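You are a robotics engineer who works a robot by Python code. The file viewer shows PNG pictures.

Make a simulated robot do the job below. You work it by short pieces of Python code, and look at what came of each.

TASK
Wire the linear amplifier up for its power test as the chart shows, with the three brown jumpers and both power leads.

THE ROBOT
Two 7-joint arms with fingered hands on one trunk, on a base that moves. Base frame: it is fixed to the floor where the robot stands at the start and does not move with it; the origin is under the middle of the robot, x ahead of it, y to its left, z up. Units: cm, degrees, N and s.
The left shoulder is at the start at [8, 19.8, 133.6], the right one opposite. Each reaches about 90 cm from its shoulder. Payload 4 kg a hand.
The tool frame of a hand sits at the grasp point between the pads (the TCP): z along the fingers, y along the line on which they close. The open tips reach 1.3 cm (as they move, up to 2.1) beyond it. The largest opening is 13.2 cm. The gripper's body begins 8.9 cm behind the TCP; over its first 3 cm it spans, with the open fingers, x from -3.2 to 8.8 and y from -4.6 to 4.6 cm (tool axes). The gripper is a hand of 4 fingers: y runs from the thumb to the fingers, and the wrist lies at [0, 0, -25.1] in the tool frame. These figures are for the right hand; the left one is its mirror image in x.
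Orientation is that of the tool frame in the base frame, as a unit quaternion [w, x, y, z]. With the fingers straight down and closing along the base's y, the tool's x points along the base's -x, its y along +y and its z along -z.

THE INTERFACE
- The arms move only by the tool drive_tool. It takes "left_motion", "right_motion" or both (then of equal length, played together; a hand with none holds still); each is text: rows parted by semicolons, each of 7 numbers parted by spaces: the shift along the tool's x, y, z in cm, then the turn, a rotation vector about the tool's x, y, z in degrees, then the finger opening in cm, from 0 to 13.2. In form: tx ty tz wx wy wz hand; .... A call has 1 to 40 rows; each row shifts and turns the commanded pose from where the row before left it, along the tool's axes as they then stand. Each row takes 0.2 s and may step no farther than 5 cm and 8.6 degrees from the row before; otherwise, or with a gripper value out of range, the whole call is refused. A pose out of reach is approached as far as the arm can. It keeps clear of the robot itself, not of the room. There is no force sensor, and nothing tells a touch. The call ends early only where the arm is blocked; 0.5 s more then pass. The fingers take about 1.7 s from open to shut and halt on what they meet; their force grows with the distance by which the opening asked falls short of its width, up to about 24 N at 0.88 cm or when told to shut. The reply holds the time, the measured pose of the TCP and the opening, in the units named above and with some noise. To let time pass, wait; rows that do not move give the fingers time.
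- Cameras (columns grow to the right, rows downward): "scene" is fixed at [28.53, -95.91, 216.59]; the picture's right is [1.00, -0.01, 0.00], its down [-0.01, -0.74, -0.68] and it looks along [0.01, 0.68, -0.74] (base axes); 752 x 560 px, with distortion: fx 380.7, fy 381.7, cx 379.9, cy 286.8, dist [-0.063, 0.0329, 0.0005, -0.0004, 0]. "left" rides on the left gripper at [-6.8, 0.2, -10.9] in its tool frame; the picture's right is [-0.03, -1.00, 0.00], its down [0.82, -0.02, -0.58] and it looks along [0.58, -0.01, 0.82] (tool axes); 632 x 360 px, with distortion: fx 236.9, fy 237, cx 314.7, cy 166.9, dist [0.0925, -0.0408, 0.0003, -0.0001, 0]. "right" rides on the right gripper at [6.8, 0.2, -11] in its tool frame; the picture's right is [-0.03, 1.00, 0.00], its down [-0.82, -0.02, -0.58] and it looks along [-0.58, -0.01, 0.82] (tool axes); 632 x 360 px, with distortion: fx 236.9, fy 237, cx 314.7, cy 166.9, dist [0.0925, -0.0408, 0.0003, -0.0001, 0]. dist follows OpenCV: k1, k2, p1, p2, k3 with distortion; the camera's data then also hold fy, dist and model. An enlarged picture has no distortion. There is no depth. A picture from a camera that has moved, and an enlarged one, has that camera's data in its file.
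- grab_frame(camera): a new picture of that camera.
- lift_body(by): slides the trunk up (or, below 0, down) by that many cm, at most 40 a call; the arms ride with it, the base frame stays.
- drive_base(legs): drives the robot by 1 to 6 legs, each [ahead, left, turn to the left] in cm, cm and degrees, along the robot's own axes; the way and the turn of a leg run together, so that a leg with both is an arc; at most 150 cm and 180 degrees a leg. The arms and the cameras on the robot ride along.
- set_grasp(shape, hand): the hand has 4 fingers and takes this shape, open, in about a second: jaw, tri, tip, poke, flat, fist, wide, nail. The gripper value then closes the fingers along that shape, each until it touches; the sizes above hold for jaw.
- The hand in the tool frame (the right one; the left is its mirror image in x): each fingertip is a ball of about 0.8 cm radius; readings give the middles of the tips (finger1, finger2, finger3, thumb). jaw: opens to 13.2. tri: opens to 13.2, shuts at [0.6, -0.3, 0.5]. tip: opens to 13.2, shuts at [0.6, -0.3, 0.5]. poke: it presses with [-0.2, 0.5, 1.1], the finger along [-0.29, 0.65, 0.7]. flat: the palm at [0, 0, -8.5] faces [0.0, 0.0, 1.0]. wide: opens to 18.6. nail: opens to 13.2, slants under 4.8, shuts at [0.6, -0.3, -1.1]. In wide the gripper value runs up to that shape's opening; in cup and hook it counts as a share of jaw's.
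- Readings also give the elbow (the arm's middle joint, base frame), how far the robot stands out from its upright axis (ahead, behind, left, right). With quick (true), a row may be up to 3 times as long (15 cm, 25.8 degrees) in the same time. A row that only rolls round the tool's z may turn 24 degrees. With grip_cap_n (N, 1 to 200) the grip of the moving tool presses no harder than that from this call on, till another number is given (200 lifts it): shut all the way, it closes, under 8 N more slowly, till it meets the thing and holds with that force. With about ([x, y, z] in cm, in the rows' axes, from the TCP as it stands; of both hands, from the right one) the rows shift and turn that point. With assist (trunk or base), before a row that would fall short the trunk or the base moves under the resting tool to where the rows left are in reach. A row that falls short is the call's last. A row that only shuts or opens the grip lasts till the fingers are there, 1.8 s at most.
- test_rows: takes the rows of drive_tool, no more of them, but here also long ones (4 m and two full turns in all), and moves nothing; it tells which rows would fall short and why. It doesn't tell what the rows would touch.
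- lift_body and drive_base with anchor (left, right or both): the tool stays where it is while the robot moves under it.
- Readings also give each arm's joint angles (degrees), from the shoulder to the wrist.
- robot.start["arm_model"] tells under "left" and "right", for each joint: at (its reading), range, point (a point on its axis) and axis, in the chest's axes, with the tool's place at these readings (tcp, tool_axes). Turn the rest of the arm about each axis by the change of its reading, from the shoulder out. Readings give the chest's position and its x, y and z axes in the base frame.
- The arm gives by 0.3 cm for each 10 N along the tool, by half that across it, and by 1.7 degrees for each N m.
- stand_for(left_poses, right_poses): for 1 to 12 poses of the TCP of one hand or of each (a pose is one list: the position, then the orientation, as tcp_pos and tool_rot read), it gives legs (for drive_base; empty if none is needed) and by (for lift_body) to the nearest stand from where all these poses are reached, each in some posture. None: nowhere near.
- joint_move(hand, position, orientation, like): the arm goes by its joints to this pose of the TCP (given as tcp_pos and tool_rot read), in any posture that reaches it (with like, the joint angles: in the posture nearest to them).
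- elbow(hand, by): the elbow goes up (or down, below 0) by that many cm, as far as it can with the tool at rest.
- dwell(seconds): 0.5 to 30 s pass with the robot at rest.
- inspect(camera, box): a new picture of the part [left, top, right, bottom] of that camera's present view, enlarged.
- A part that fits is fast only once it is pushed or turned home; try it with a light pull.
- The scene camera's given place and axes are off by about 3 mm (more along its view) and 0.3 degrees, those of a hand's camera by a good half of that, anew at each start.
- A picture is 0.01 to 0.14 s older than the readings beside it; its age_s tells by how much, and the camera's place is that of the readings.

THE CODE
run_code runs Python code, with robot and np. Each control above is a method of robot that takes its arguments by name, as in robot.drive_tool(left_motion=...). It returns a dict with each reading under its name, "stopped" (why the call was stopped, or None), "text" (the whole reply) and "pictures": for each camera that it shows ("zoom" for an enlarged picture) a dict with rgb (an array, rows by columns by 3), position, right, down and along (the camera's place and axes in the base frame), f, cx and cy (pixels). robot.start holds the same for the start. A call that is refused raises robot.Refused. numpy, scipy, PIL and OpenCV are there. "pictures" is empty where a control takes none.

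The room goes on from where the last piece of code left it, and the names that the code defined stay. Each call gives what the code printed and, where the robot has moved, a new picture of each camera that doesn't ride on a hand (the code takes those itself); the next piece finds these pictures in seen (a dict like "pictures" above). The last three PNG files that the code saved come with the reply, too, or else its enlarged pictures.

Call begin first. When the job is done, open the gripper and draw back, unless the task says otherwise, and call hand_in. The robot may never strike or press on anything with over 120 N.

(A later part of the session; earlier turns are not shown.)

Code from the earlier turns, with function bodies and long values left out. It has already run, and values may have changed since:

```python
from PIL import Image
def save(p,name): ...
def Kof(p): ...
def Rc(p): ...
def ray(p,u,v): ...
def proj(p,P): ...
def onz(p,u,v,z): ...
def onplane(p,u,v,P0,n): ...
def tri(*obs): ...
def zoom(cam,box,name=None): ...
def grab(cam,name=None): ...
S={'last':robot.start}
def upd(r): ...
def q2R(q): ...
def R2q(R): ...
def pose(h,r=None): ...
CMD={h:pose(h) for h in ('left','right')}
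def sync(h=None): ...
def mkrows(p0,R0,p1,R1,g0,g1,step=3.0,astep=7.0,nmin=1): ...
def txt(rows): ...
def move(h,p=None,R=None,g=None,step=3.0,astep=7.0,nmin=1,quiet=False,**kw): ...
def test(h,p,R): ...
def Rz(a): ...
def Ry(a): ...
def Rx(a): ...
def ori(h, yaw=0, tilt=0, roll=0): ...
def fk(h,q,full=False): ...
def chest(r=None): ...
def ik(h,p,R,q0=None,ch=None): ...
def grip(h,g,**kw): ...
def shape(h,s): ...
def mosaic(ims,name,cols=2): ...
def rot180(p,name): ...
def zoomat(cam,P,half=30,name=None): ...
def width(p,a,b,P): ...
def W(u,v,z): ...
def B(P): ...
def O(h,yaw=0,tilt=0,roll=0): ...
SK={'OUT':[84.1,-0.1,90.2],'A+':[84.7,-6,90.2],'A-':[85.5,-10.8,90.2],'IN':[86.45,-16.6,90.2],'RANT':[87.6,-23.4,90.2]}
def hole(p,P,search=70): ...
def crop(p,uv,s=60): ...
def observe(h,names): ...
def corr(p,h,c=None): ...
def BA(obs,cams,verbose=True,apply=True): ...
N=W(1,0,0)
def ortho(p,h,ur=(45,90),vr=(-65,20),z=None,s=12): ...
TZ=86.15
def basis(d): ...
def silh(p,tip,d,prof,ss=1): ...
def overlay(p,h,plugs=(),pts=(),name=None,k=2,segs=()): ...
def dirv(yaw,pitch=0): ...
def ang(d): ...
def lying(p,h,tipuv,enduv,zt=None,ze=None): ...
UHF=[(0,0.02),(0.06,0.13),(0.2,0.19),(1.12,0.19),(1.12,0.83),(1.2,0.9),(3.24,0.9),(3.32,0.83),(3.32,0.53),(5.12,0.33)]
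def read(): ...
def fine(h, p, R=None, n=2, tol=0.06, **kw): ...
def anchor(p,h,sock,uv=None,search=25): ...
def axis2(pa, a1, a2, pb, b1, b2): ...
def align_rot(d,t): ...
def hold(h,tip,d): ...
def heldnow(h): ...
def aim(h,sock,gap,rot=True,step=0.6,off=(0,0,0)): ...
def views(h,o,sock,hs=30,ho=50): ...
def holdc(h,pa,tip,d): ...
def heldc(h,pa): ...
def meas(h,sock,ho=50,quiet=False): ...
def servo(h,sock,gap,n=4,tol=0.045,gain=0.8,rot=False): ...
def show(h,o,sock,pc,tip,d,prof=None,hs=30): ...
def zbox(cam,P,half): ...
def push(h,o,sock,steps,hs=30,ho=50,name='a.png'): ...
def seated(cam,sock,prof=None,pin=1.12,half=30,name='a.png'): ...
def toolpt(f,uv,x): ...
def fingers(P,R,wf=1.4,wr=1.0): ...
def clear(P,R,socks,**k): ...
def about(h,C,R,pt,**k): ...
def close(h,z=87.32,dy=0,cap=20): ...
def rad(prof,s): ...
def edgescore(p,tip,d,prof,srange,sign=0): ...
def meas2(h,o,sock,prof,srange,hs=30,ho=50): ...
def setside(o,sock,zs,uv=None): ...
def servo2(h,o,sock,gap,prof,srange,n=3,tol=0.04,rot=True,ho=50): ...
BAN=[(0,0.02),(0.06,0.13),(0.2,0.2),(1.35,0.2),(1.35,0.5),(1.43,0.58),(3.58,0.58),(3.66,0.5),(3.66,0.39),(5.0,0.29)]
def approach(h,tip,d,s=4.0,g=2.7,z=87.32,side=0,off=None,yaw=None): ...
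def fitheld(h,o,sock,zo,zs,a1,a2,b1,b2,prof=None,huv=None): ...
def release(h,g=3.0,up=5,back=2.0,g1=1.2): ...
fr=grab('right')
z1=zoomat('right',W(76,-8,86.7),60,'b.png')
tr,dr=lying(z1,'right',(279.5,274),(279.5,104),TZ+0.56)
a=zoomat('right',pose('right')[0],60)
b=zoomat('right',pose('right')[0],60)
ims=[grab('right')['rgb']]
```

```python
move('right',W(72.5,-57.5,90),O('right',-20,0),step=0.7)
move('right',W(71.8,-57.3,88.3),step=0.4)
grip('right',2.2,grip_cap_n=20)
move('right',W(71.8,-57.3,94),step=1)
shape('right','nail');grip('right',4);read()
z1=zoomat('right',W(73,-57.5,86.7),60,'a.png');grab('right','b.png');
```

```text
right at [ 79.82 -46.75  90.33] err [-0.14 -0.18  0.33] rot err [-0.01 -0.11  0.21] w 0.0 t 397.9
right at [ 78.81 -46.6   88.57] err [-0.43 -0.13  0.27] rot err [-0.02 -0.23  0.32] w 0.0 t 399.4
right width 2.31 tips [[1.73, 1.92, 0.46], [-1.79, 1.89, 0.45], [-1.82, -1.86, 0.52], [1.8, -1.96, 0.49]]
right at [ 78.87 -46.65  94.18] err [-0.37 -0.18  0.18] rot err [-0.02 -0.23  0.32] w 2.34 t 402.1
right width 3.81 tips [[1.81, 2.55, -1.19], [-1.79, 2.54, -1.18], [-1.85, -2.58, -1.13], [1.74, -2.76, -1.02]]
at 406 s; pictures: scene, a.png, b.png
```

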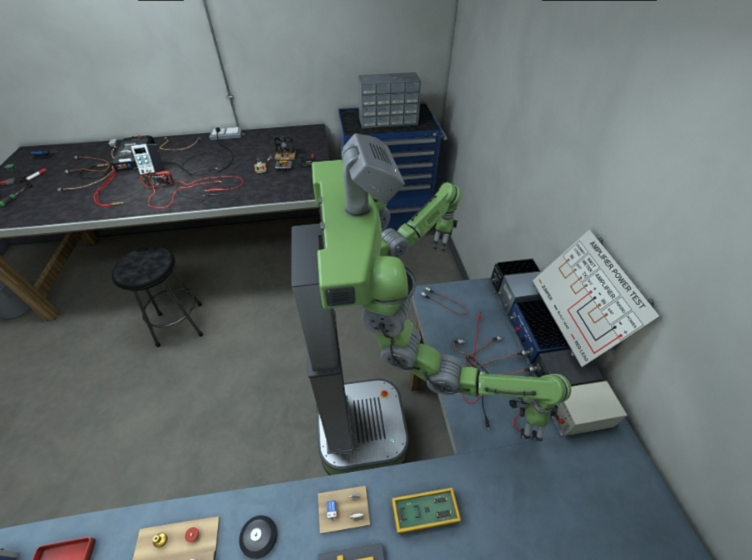

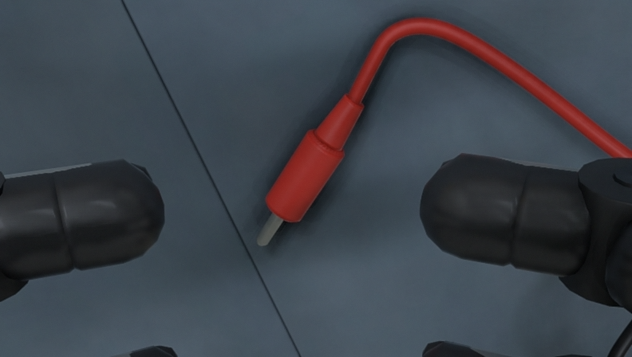

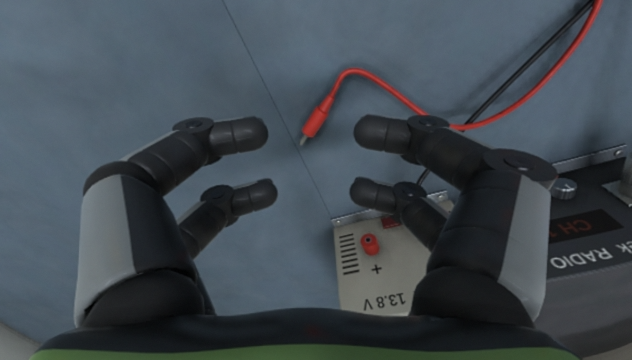

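```python
def nailpick(h,t,d,s=4.2,off=None,zt=85.78):
    P=approach(h,t,d,s=s,g=2.3,z=86.0,off=off)
    errs=[]
    for z in (85.8,85.6): P[2]=z;move(h,P,quiet=True);errs.append(pose(h)[0][2]-z)
    print('z errs',np.round(errs,2))
    return P
def nailclose(h,z,dy=0,dx=0):
    p,R=CMD[h];q=p+dy*R[:,1];q[2]=z;move(h,q,step=0.15)
    grip(h,0,grip_cap_n=5);read()
    a=zoomat(h,pose(h)[0],70)
    move(h,CMD[h][0]+[0,0,1.0],step=0.5);read();print(S['last'][h+'_fingertips'])
    grip(h,0,grip_cap_n=12)
    move(h,CMD[h][0]+[0,0,2.8],step=0.8);read();print(S['last'][h+'_fingertips'])
    c=zoomat(h,pose(h)[0],70)
    return a,c
tr,dr=lying(z1,'right',(260,245),(355,100),TZ+0.56)
nailpick('right',tr,dr,off=W(-0.35,-0.08,0))
zoomat('right',pose('right')[0],70,'a.png');
```

```text
tip [ 74.27 -59.87  86.71] len 5.1 yaw,pitch (np.float64(-52.2), np.float64(0.0))
right width 2.23 tips [[1.77, 1.77, -1.16], [-1.8, 1.77, -1.13], [-1.81, -1.82, -1.07], [1.8, -1.98, -1.09]]
right at [ 79.11 -45.57  86.25] err [-0.26  0.05  0.25] rot err [ 0.11 -0.04 -0.16] w 2.15 t 410.9
[[1.8, 1.82, -1.13], [-1.81, 1.87, -1.07], [-1.85, -1.9, -1.1], [1.8, -1.98, -1.09]]
z errs [0.32 0.3 ]
at 412 s; pictures: scene, a.png
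```

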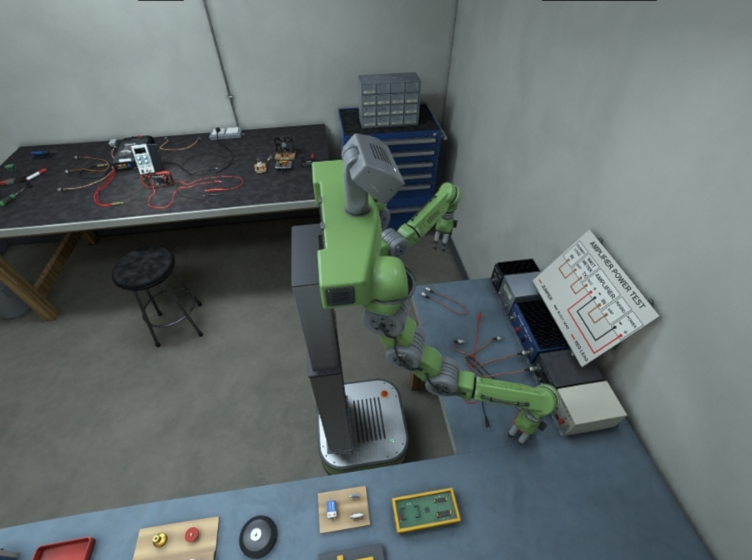

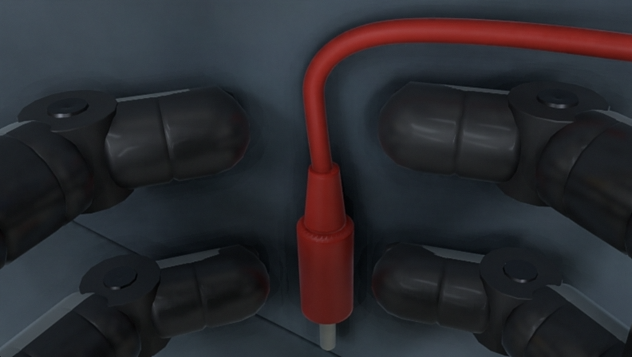

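```python
a,c=nailclose('right',85.3,dy=0.08)
move('right',SK['P+']+W(-8.3,0.1,-0.9),O('right',0,0),step=0.8,astep=5);read();print(S['last']['right_fingertips'])
move('left',W(70,-6,104),O('left',-70,5))
print(test('left',W(78,-32,98),O('left',-82,15)))
move('left',W(78,-32,98),O('left',-82,15));read()
print(S['last']['left_joint angles'])
zl=zoomat('left',SK['P+']-4.5*N,30,'b.png')
zr=zoomat('right',SK['P+']-5*N,70,'a.png')
```

```text
right at [ 79.15 -45.62  85.69] err [-0.27 -0.06  0.39] rot err [ 0.11 -0.04 -0.16] w 2.23 t 413.4
right width 1.13 tips [[1.76, 1.18, -1.05], [-1.77, 1.29, -1.06], [-1.73, -1.32, -1.08], [1.78, -1.27, -1.13]]
right at [ 79.16 -45.62  86.52] err [-0.26 -0.06  0.22] rot err [ 0.    0.   -0.31] w 0.3 t 415.9
[[1.81, 0.63, -1.0], [-1.8, 1.15, -1.22], [-1.84, -1.2, -1.21], [1.9, -0.89, -1.03]]
right width 0.2 tips [[1.8, 0.49, -1.13], [-1.73, 1.02, -1.26], [-1.76, -1.09, -1.2], [1.91, -0.77, -1.1]]
right at [ 79.14 -45.48  89.43] err [-0.28  0.08  0.33] rot err [ 0.    0.   -0.31] w 0.2 t 418.4
[[1.8, 0.49, -1.13], [-1.73, 1.02, -1.26], [-1.76, -1.09, -1.2], [1.91, -0.77, -1.1]]
right at [ 83.5  -45.24  89.57] err [-0.38  0.03  0.31] rot err [-0.11 -0.01 -0.06] w 0.2 t 421.5
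[[1.8, 0.49, -1.13], [-1.73, 1.02, -1.26], [-1.76, -1.09, -1.2], [1.91, -0.77, -1.1]]
left at [ 70.25   4.12 104.01] err [0.11 0.07 0.01] rot err [-0.22  0.18 -0.37] w 5.97 t 424.5
every row is in reach
left fingertips at the last pose, as now bent (base frame): [[77.7, -20.0, 97.2], [78.7, -23.4, 98.1], [85.8, -21.3, 98.2], [85.0, -17.9, 97.2]]
left at [ 82.07 -20.73  98.35] err [ 0.3  -0.18  0.35] rot err [-0.19  0.04 -0.14] w 5.97 t 427.2
[-28.3, 36.8, 26.5, 34.1, 158.3, 106.7, 2.9]
at 428 s; pictures: scene, b.png, a.png
```

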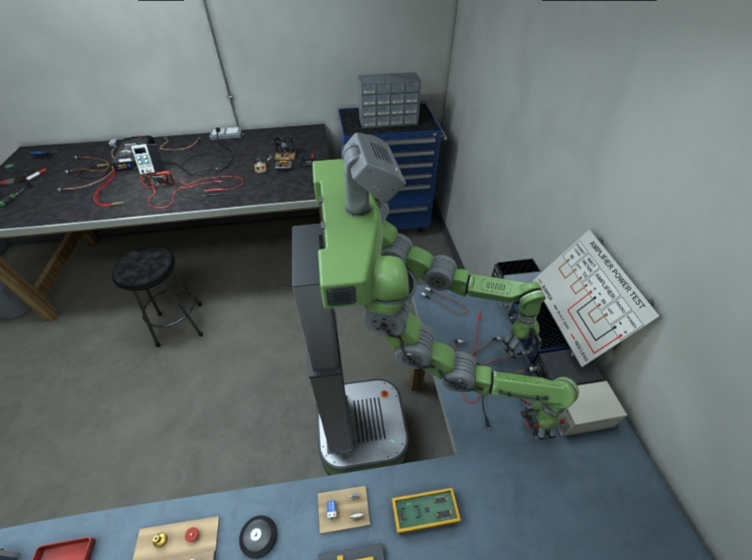

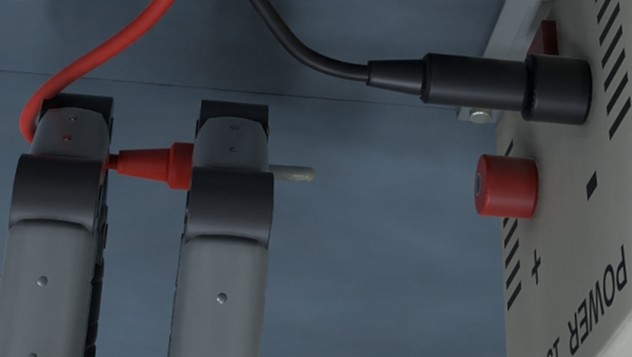

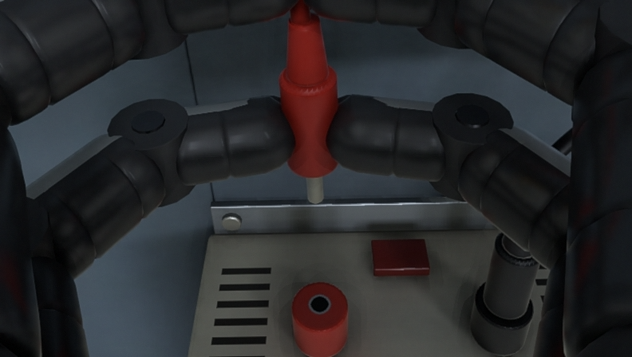

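```python
fitheld('right','left','P+',zr,zl,(316,204),(304,22),(315,174.5),(120,161.5),BAN,huv=(478.3,184.5))
import shutil;shutil.copy('b.png','c.png')
servo2('right','left','P+',0.45,BAN,(3.0,3.5),n=2)
```

```text
right hole [319.1 303.8] score 6.0 shift [0.08 0.11 0.12]
left hole [478.3 184.5] score 99 shift [0.19 0.01 0.07]
rel [-4.37  0.02  0.08] (np.float64(1.1), np.float64(-0.0))
in tool [-4.15 -0.14 -0.89]
rel [-4.55 -0.09  0.03] (np.float64(1.1), np.float64(-0.0)) along -0.12 edge 8.2
rel [-0.3   0.06  0.23] (np.float64(0.2), np.float64(0.1)) along -0.09 edge 8.9
rel [-0.42 -0.02  0.03] (np.float64(0.3), np.float64(0.2)) along -0.13 edge 8.8
at 432 s; pictures: scene, c.png, a.png, b.png
```

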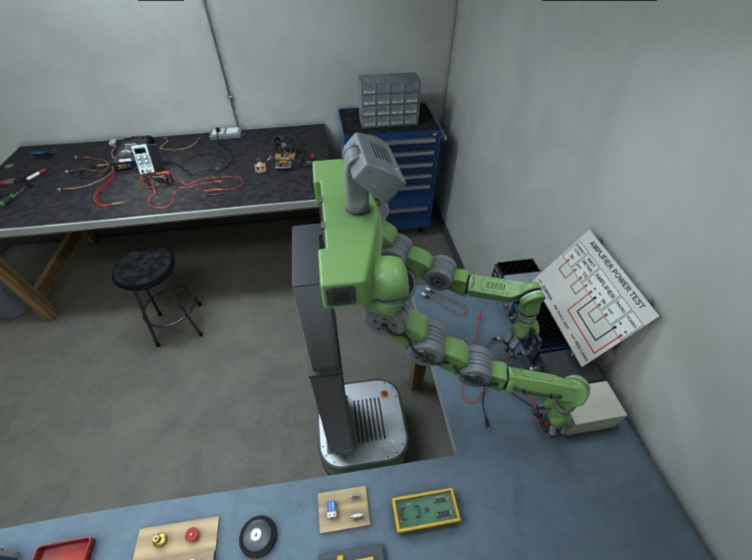

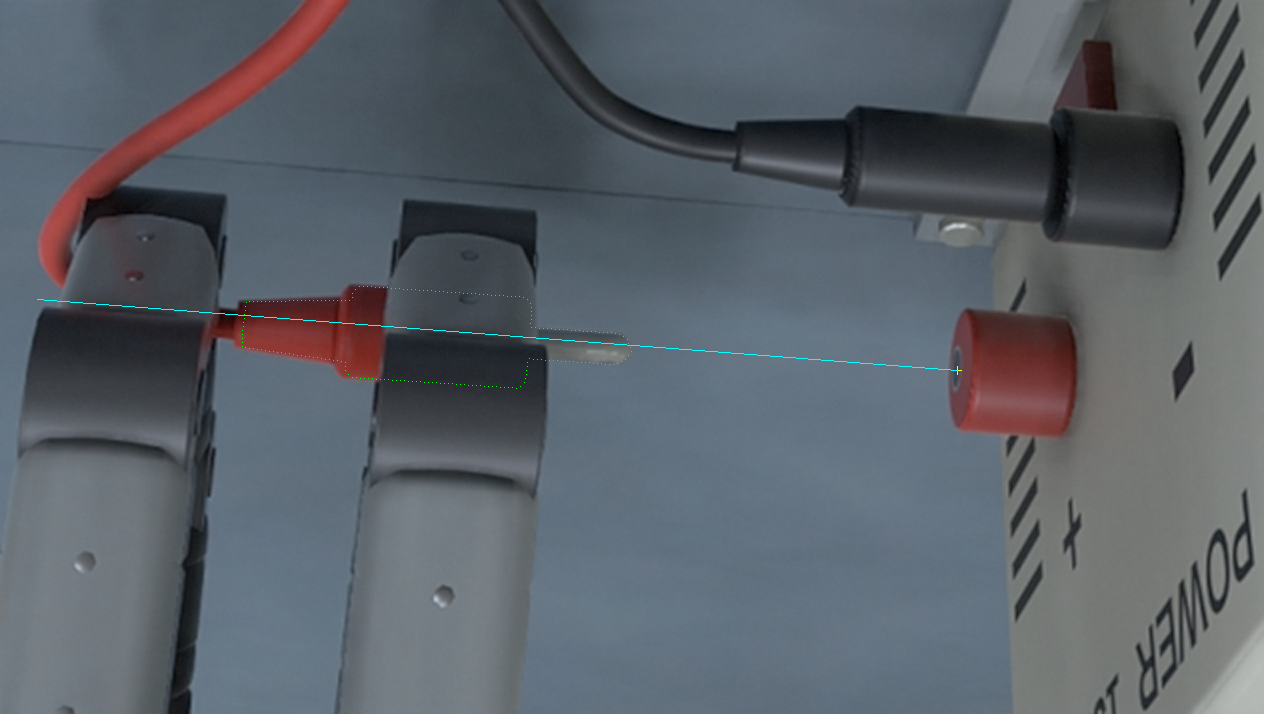

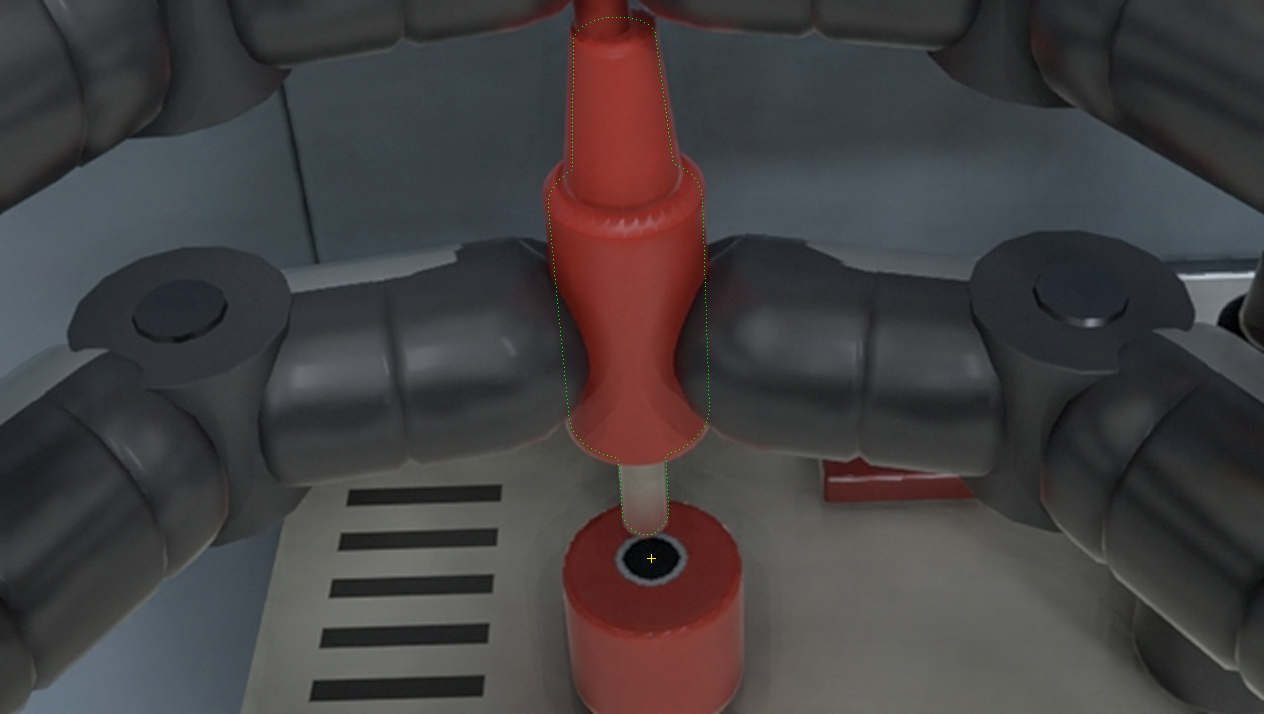

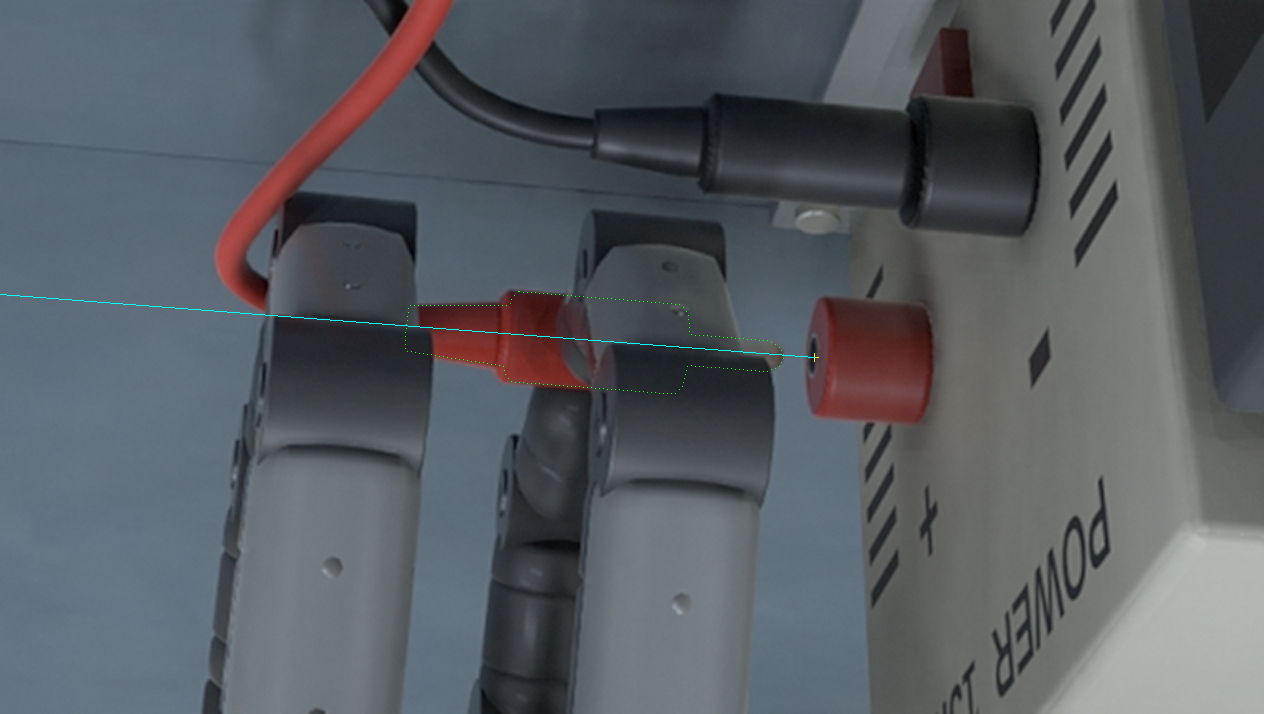

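```python
push('right','left','P+',[0.6,0.5,0.5])
```

```text
0.6 cmd-meas [ 0.33  0.1  -0.19] tcp [-4.08  0.1  -0.97] [[1.8, 0.49, -1.13], [-1.73, 1.02, -1.26], [-1.76, -1.09, -1.2], [1.92, -0.87, -0.99]]
0.5 cmd-meas [ 0.26  0.08 -0.19] tcp [-3.51  0.12 -0.97] [[1.8, 0.49, -1.13], [-1.73, 1.02, -1.26], [-1.76, -1.09, -1.2], [1.92, -0.87, -0.99]]
0.5 cmd-meas [ 0.47  0.16 -0.14] tcp [-3.22  0.05 -1.02] [[1.8, 0.49, -1.13], [-1.73, 1.02, -1.26], [-1.76, -1.09, -1.2], [1.92, -0.87, -0.99]]
at 438 s; pictures: scene, a.png
```

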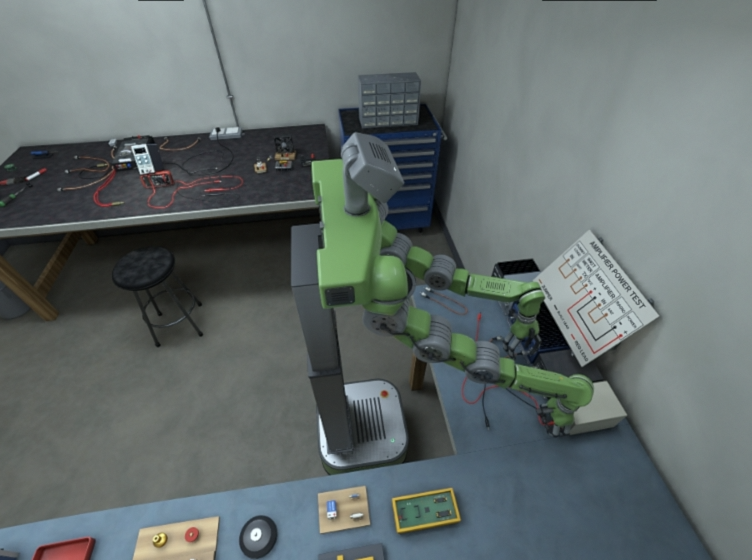

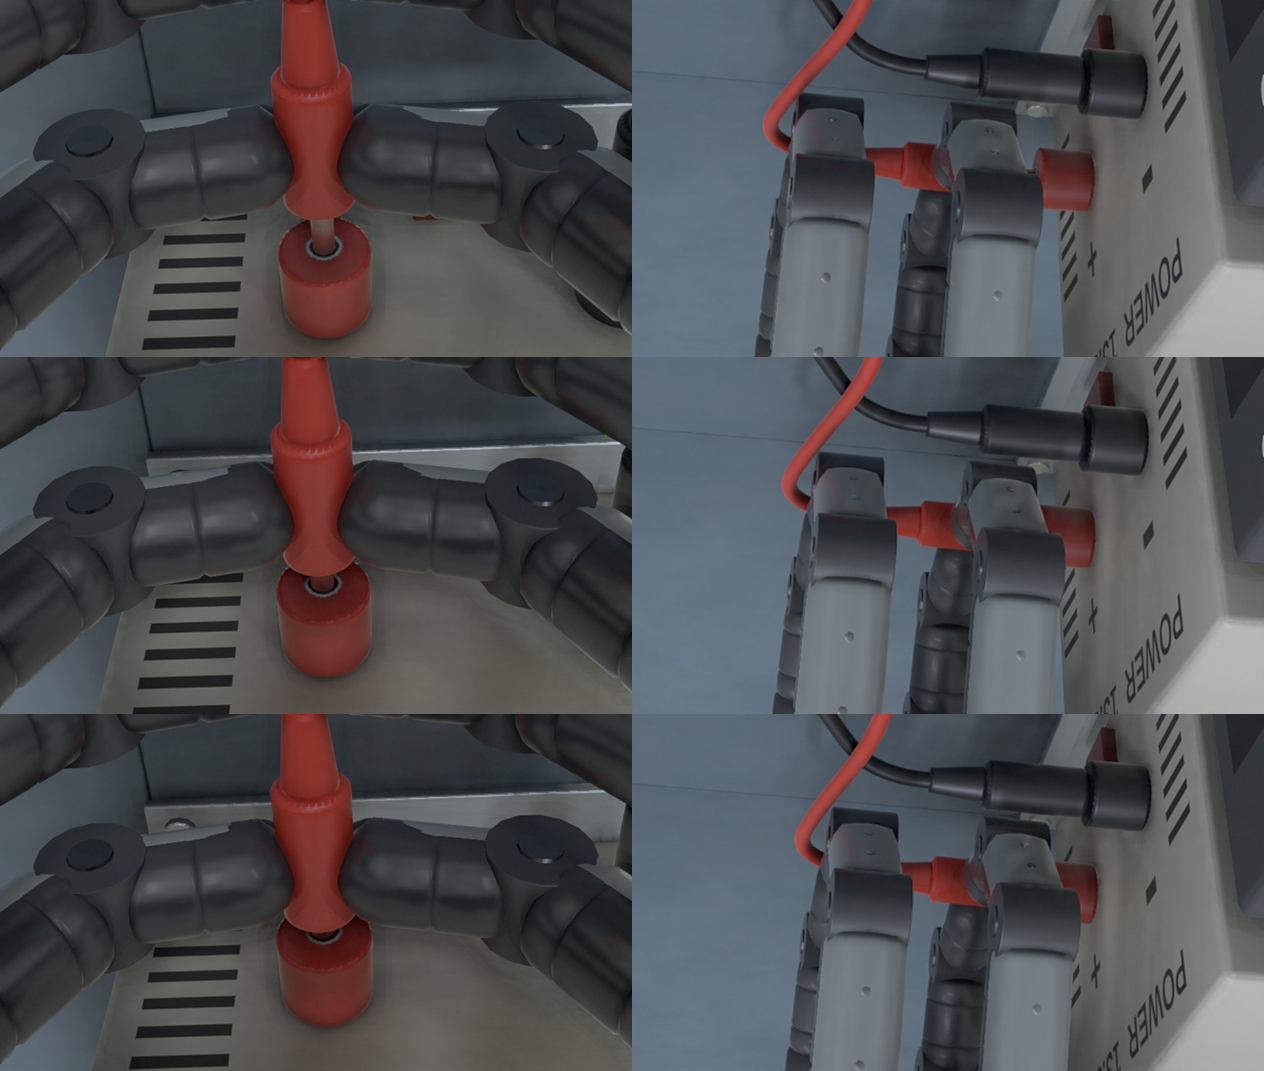

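```python
push('right','left','P+',[0.45,0.35,-0.75])
```

```text
0.45 cmd-meas [ 0.55  0.15 -0.16] tcp [-2.85  0.06 -1.  ] [[1.8, 0.49, -1.13], [-1.73, 1.02, -1.26], [-1.76, -1.09, -1.2], [1.92, -0.87, -0.99]]
0.35 cmd-meas [ 0.84  0.15 -0.14] tcp [-2.78  0.06 -1.02] [[1.8, 0.49, -1.13], [-1.73, 1.02, -1.26], [-1.76, -1.09, -1.2], [1.92, -0.87, -0.99]]
-0.75 cmd-meas [ 0.24  0.05 -0.4 ] tcp [-2.94  0.16 -0.76] [[1.8, 0.49, -1.13], [-1.73, 1.02, -1.26], [-1.76, -1.09, -1.2], [1.92, -0.87, -0.99]]
at 443 s; pictures: scene, a.png
```

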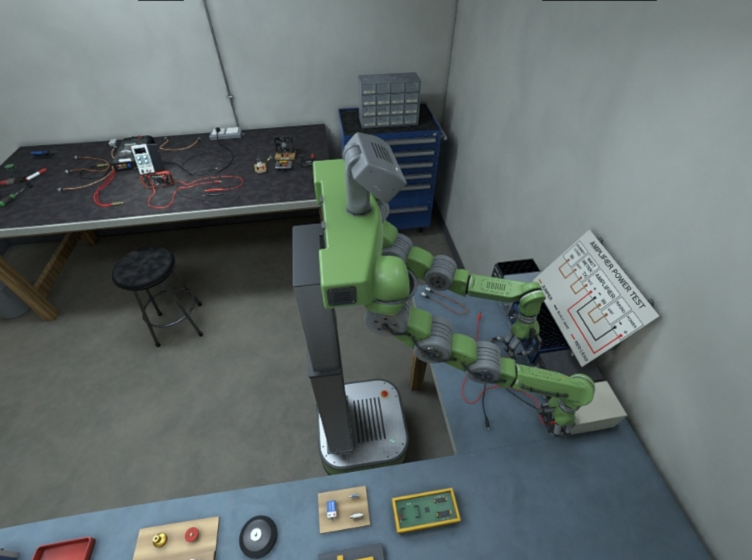

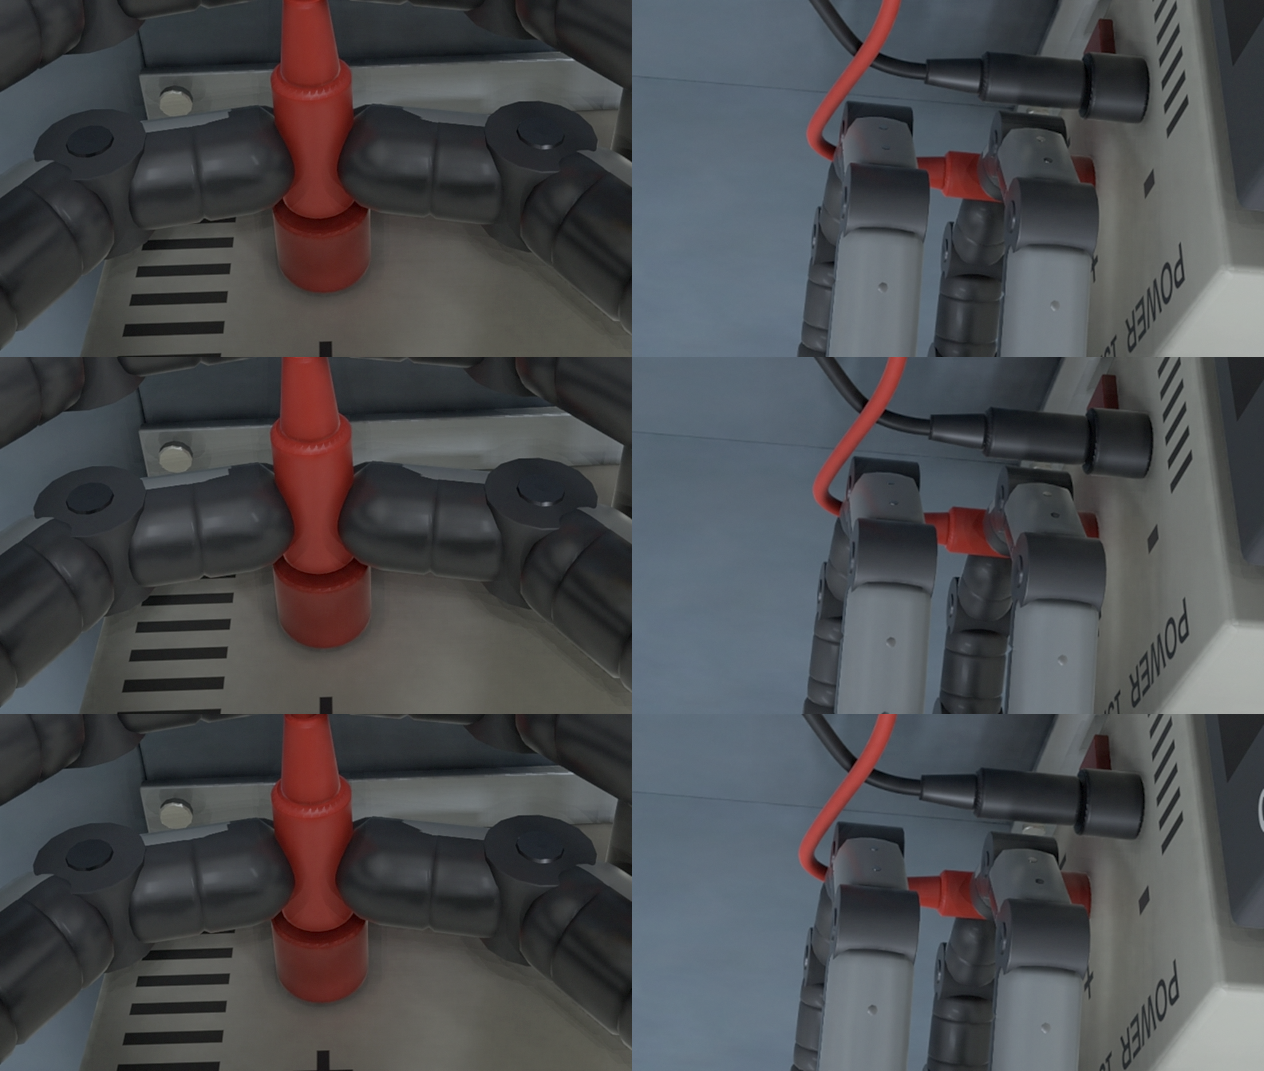

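```python
move('right',CMD['right'][0]+0.3*N,step=0.15,quiet=True)
grip('right',1.0,grip_cap_n=20);grip('right',1.8)
move('right',CMD['right'][0]+W(-0.3,0,2.0),step=0.5,quiet=True)
move('right',CMD['right'][0]+W(-2,0,5),step=1,quiet=True);read()
seated('left','P+',BAN,1.35,name='b.png')
move('left',W(70,-6,104),O('left',-70,5))
move('left',W(62,22,106),O('left',-30,0))
move('right',W(72,-50,101),O('right',0,0))
shape('right','jaw')
move('right',W(60,-42,105),O('right',0,0));read()
f1=grab('right')
move('right',W(60,-19,105),O('right',0,0));read()
f2=grab('right')
i1=ortho(f1,'right',ur=(50,88),vr=(-62,2),s=20);i2=ortho(f2,'right',ur=(50,88),vr=(-62,2),s=20)
i1[:,:int(33*20)]=i2[:,:int(33*20)];Image.fromarray(i1).save('a.png')
z1=zoomat('right',W(64,-25,86.7),50,'c.png')
```

```text
right width 1.11 tips [[1.88, 1.37, -1.11], [-1.75, 1.32, -1.13], [-1.86, -1.31, -1.18], [1.89, -1.42, -1.16]]
right width 1.63 tips [[1.75, 1.66, -1.09], [-1.84, 1.7, -1.05], [-1.83, -1.68, -0.96], [1.84, -1.69, -1.09]]
left at [ 70.02   4.2  104.07] err [-0.12  0.15  0.07] rot err [-0.25 -0.07 -0.17] w 5.97 t 452.1
left at [ 58.19  30.78 106.02] err [-0.04  0.16  0.02] rot err [-0.36 -0.05  0.01] w 5.97 t 454.6
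right at [ 77.9  -39.15 101.39] err [-0.5   0.07  0.39] rot err [-0.3  -0.6  -0.05] w 1.64 t 455.9
right at [ 64.89 -33.02 105.26] err [-0.49 -0.01  0.26] rot err [-0.2  -0.47 -0.05] w 13.06 t 458.9
right at [ 61.66 -10.2  105.36] err [-0.44  0.05  0.36] rot err [-0.31 -0.48 -0.05] w 13.06 t 462.1
at 463 s; pictures: scene, b.png, a.png, c.png
```

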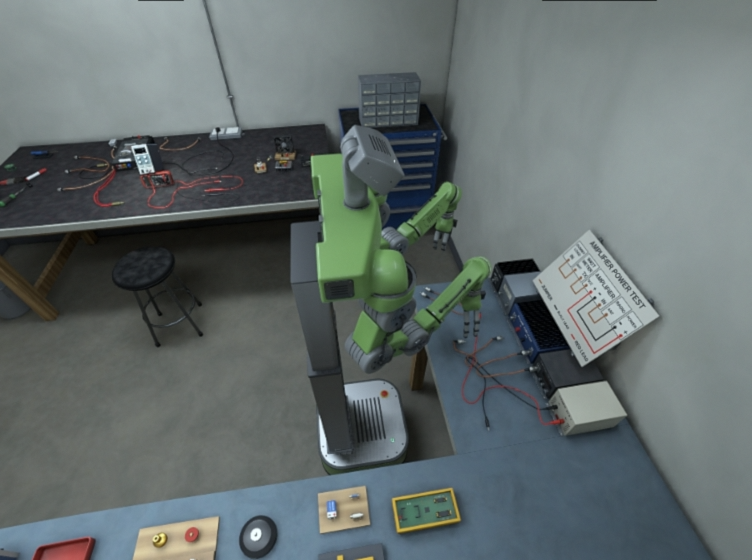

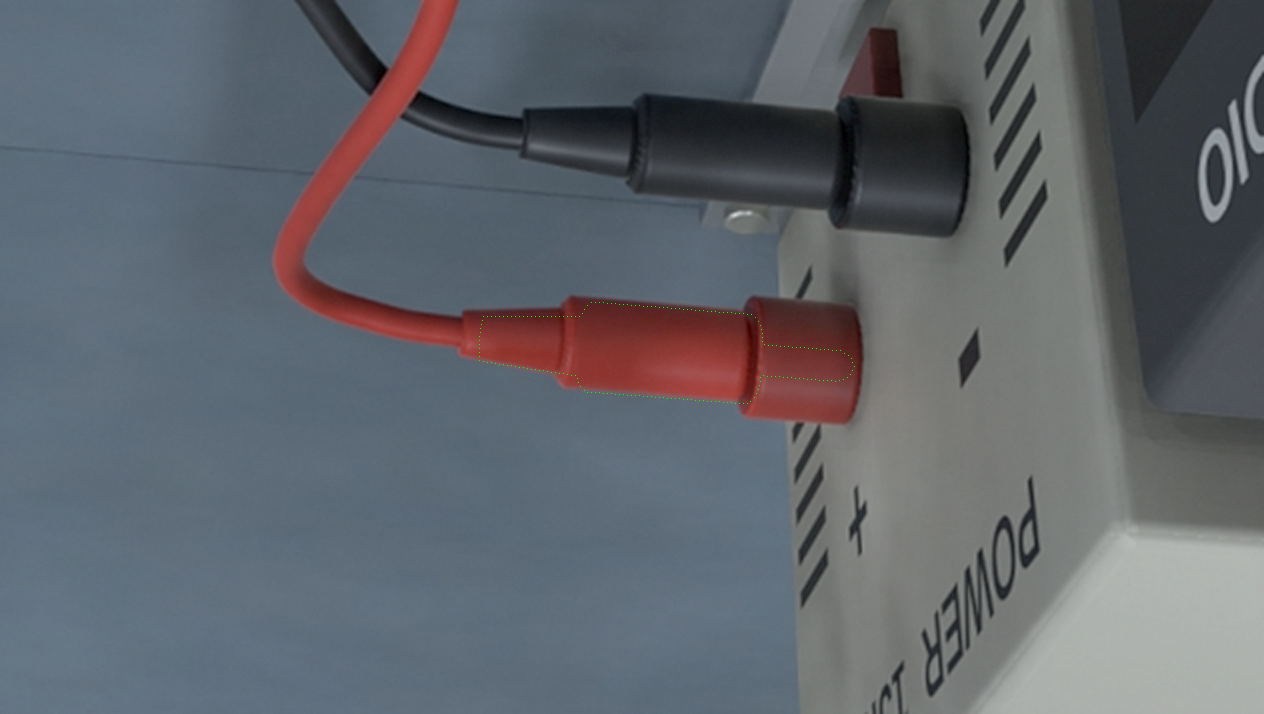

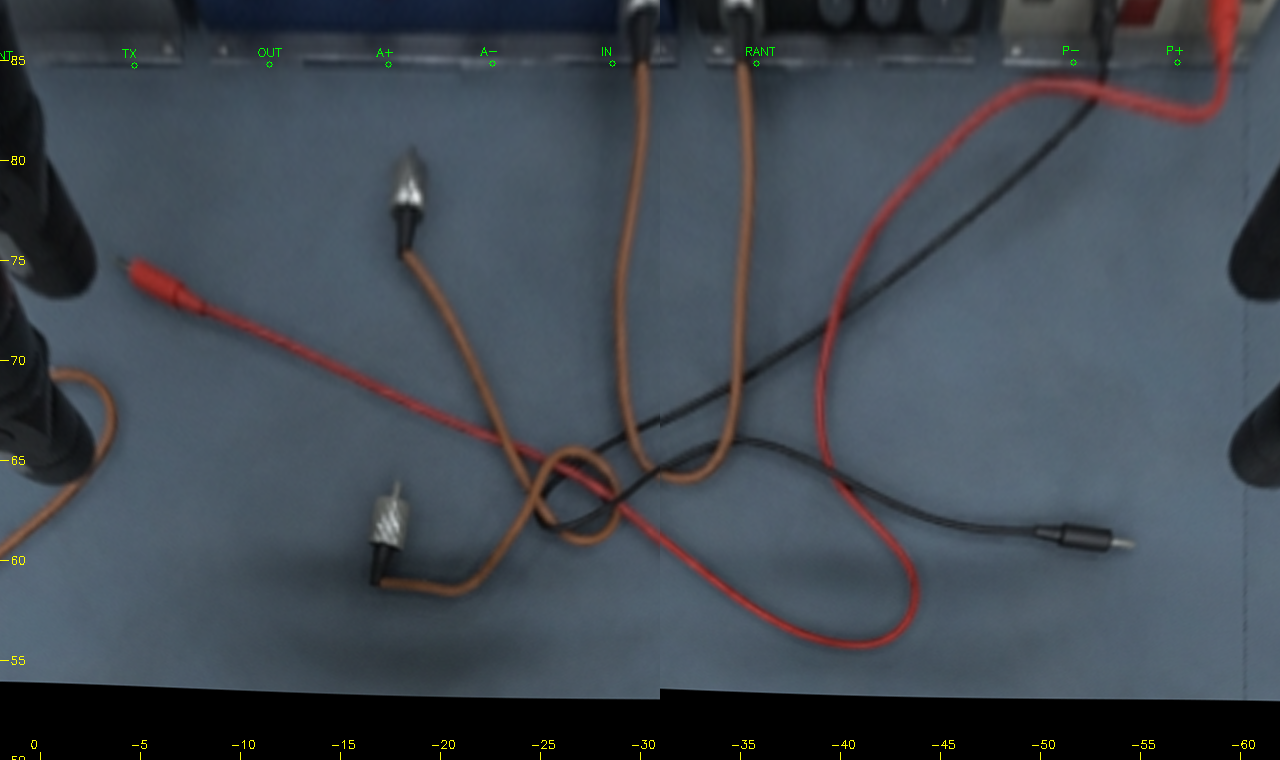

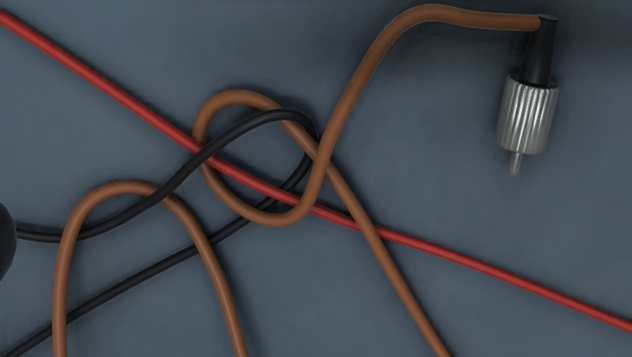

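```python
grip('right',3.5)
move('right',W(76.5,-18.3,93),O('right',0,0));read()
z1=zoomat('right',W(77,-18.3,87),60,'a.png')
for P,yaw,tilt in ((W(77,8,95),-85,15),(W(77,8,96),-85,22),(W(77,8,96),-75,10)): print(test('left',P,O('left',yaw,tilt)))
```

```text
right width 3.38 tips [[1.83, 2.5, 0.65], [-1.77, 2.53, 0.61], [-1.79, -2.48, 0.56], [1.9, -2.46, 0.49]]
right at [78.04 -7.48 93.33] err [-0.29 -0.28  0.33] rot err [-0.11 -0.12 -0.18] w 3.37 t 466.9
every row is in reach
left fingertips at the last pose, as now bent (base frame): [[71.2, 19.6, 94.0], [72.0, 16.3, 95.0], [79.2, 17.9, 95.0], [78.5, 21.3, 94.0]]
every row is in reach
left fingertips at the last pose, as now bent (base frame): [[71.2, 19.5, 94.8], [72.0, 16.3, 96.2], [79.2, 18.0, 96.2], [78.5, 21.2, 94.8]]
every row is in reach
left fingertips at the last pose, as now bent (base frame): [[71.1, 19.0, 95.1], [72.5, 15.8, 95.8], [79.3, 18.7, 95.8], [78.0, 22.0, 95.1]]
at 467 s; pictures: scene, a.png
```

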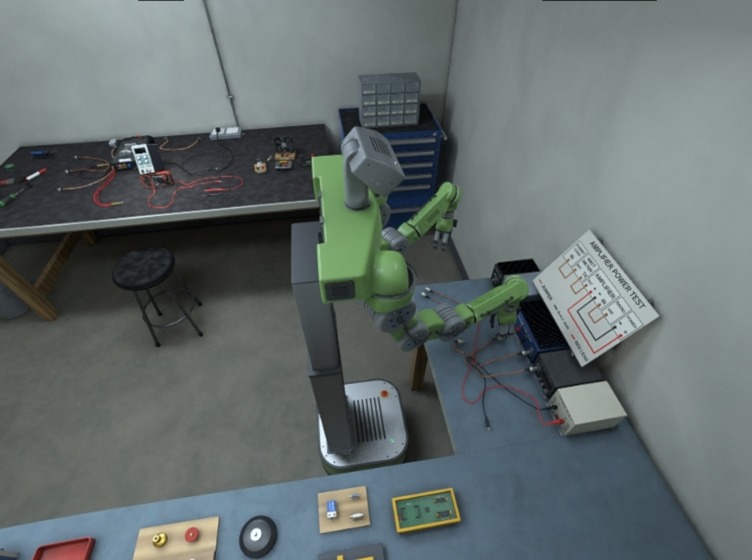

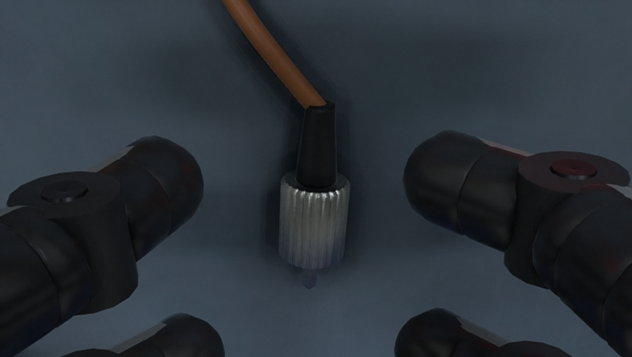

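```python
t1,d1=lying(z1,'right',(309,287),(319,105))
approach('right',t1,d1,s=3.95,g=3.0,z=87.25,yaw=ang(d1)[0]+5,off=W(-0.28,-0.1,0))
a=zoomat('right',pose('right')[0],60)
grip('right',0,grip_cap_n=7);grip('right',0,grip_cap_n=20);read()
b=zoomat('right',pose('right')[0],60)
move('right',CMD['right'][0]+W(0,0,3.3),step=0.6);read();print(S['last']['right_fingertips'])
c=zoomat('right',pose('right')[0],60)
mosaic([(255*(i['rgb']/255.)**0.7).astype(np.uint8) for i in (a,b,c)],'a.png')
```

```text
tip [ 80.16 -18.67  87.07] len 5.19 yaw,pitch (np.float64(-4.1), np.float64(0.0))
right width 2.96 tips [[1.89, 2.42, 0.46], [-1.77, 2.3, 0.47], [-1.8, -2.13, 0.47], [1.86, -2.25, 0.54]]
right at [78.15 -7.48 87.55] err [-0.22  0.05  0.3 ] rot err [ 0.03 -0.34 -0.04] w 2.92 t 471.0
[[1.89, 2.42, 0.46], [-1.77, 2.3, 0.47], [-1.83, -2.27, 0.6], [1.86, -2.25, 0.54]]
right width 0.18 tips [[1.84, 1.48, 0.55], [-1.77, 1.66, 0.48], [-1.8, -1.52, 0.56], [1.91, -0.47, 0.57]]
right width 0.22 tips [[1.8, 1.17, 0.45], [-1.8, 1.55, 0.34], [-1.79, -1.32, 0.45], [1.93, -0.39, 0.49]]
right at [78.04 -7.57 90.69] err [-0.33 -0.04  0.14] rot err [-0.08 -0.47 -0.04] w 0.24 t 476.1
[[1.8, 1.17, 0.45], [-1.8, 1.55, 0.34], [-1.79, -1.32, 0.45], [1.93, -0.39, 0.49]]
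at 477 s; pictures: scene, a.png
```

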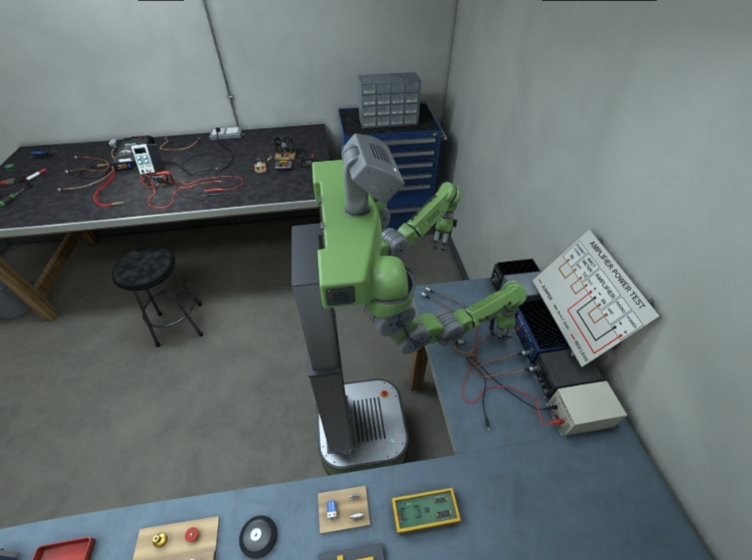

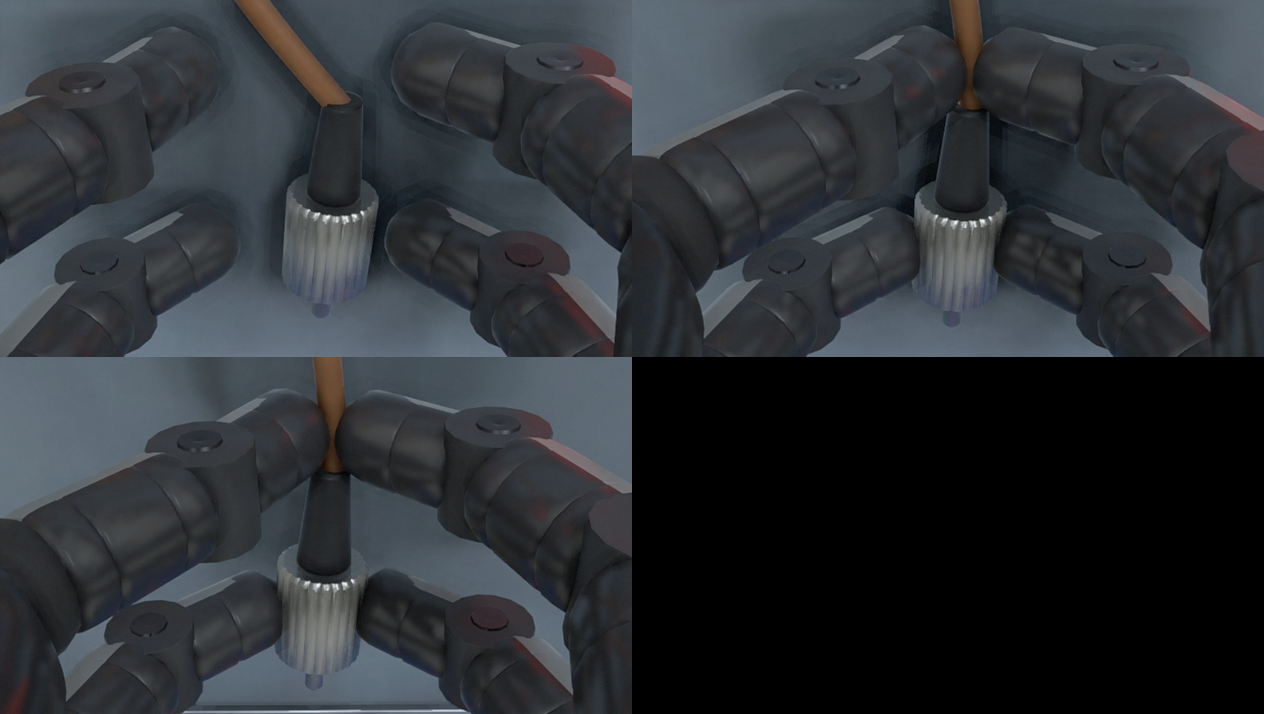

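```python
move('right',SK['OUT']+W(-7.8,0,0.45),O('right',5,0),step=0.5,astep=3);read();print(S['last']['right_fingertips'])
zoom('scene',[440,315,520,375],'c.png')
move('left',W(72,12,102),O('left',-80,10))
move('left',W(77,8,94.5),O('left',-85,22));read()
zl=zoomat('left',SK['OUT']-4.5*N,36,'b.png')
zr=zoomat('right',SK['OUT']-5*N,70,'a.png')
```

```text
right at [77.47 -0.45 90.85] err [-0.34 -0.07  0.23] rot err [-0.07 -0.35  0.13] w 0.24 t 480.1
[[1.8, 1.17, 0.45], [-1.8, 1.55, 0.34], [-1.79, -1.32, 0.45], [1.93, -0.39, 0.49]]
left at [ 69.46  22.17 101.89] err [-0.09  0.02 -0.11] rot err [-0.44 -0.02  0.1 ] w 5.97 t 483.6
left at [75.19 19.03 94.27] err [ 0.12  0.13 -0.23] rot err [-0.6   0.23 -0.19] w 5.97 t 484.8
at 485 s; pictures: scene, c.png, b.png, a.png
```

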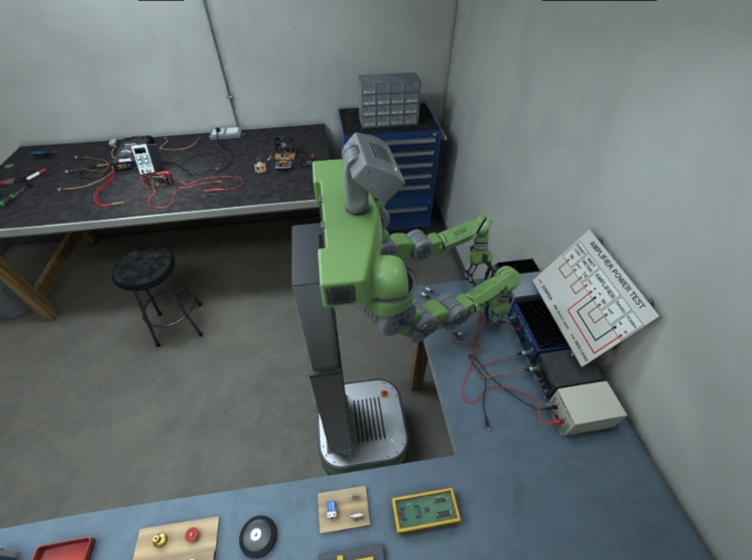

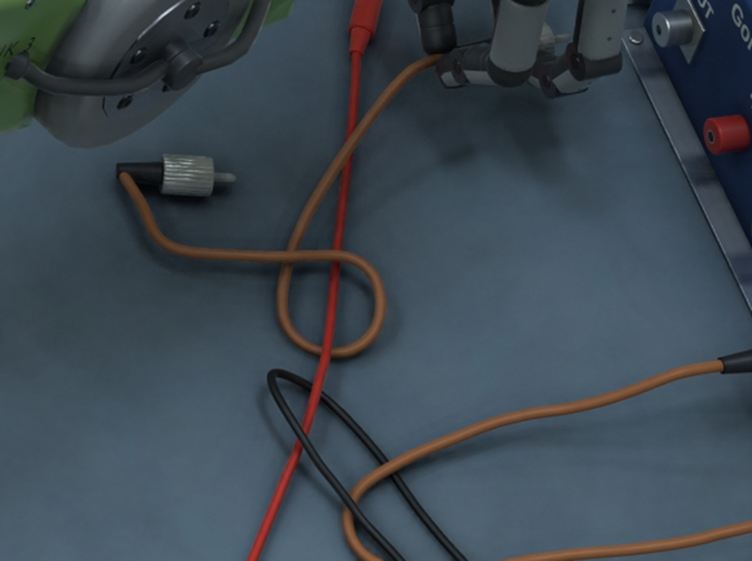

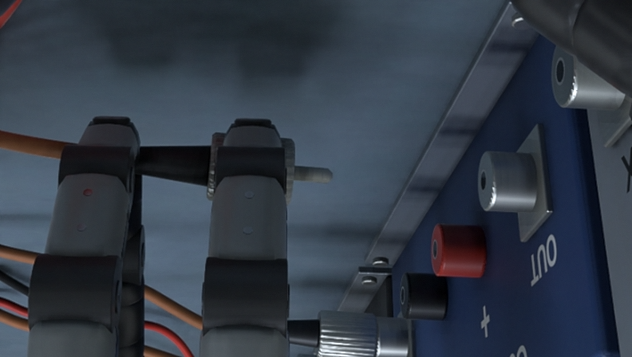

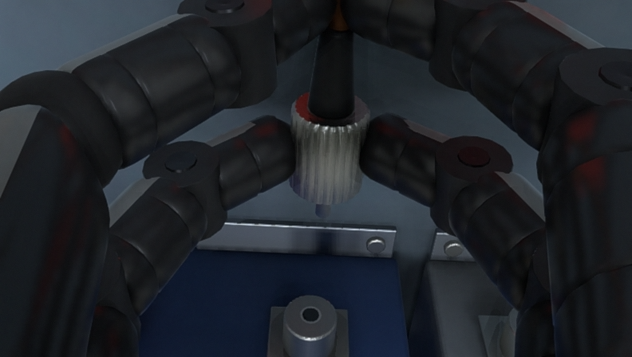

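```python
fitheld('right','left','OUT',zr,zl,(322,217),(337,28),(333,176),(144,161),UHF,huv=(483.3,180.3))
shutil.copy('b.png','c.png')
servo2('right','left','OUT',0.45,UHF,(3.6,4.3),n=2)
```

```text
right hole [310.3 314.3] score 4.3 shift [-0.04 -0.06 -0.06]
left hole [483.3 180.3] score 99 shift [ 0.05 -0.02  0.1 ]
rel [-4.14  0.08  0.12] (np.float64(0.4), np.float64(2.0))
in tool [-3.79 -0.25  0.45]
rel [-4.03  0.14  0.13] (np.float64(0.4), np.float64(2.0)) along 0.08 edge 15.3
rel [-0.44  0.05 -0.09] (np.float64(-0.1), np.float64(-0.2)) along 0.02 edge 16.9
rel [-0.46  0.02  0.02] (np.float64(-0.2), np.float64(-0.2)) along 0.01 edge 16.2
at 489 s; pictures: scene, c.png, a.png, b.png
```

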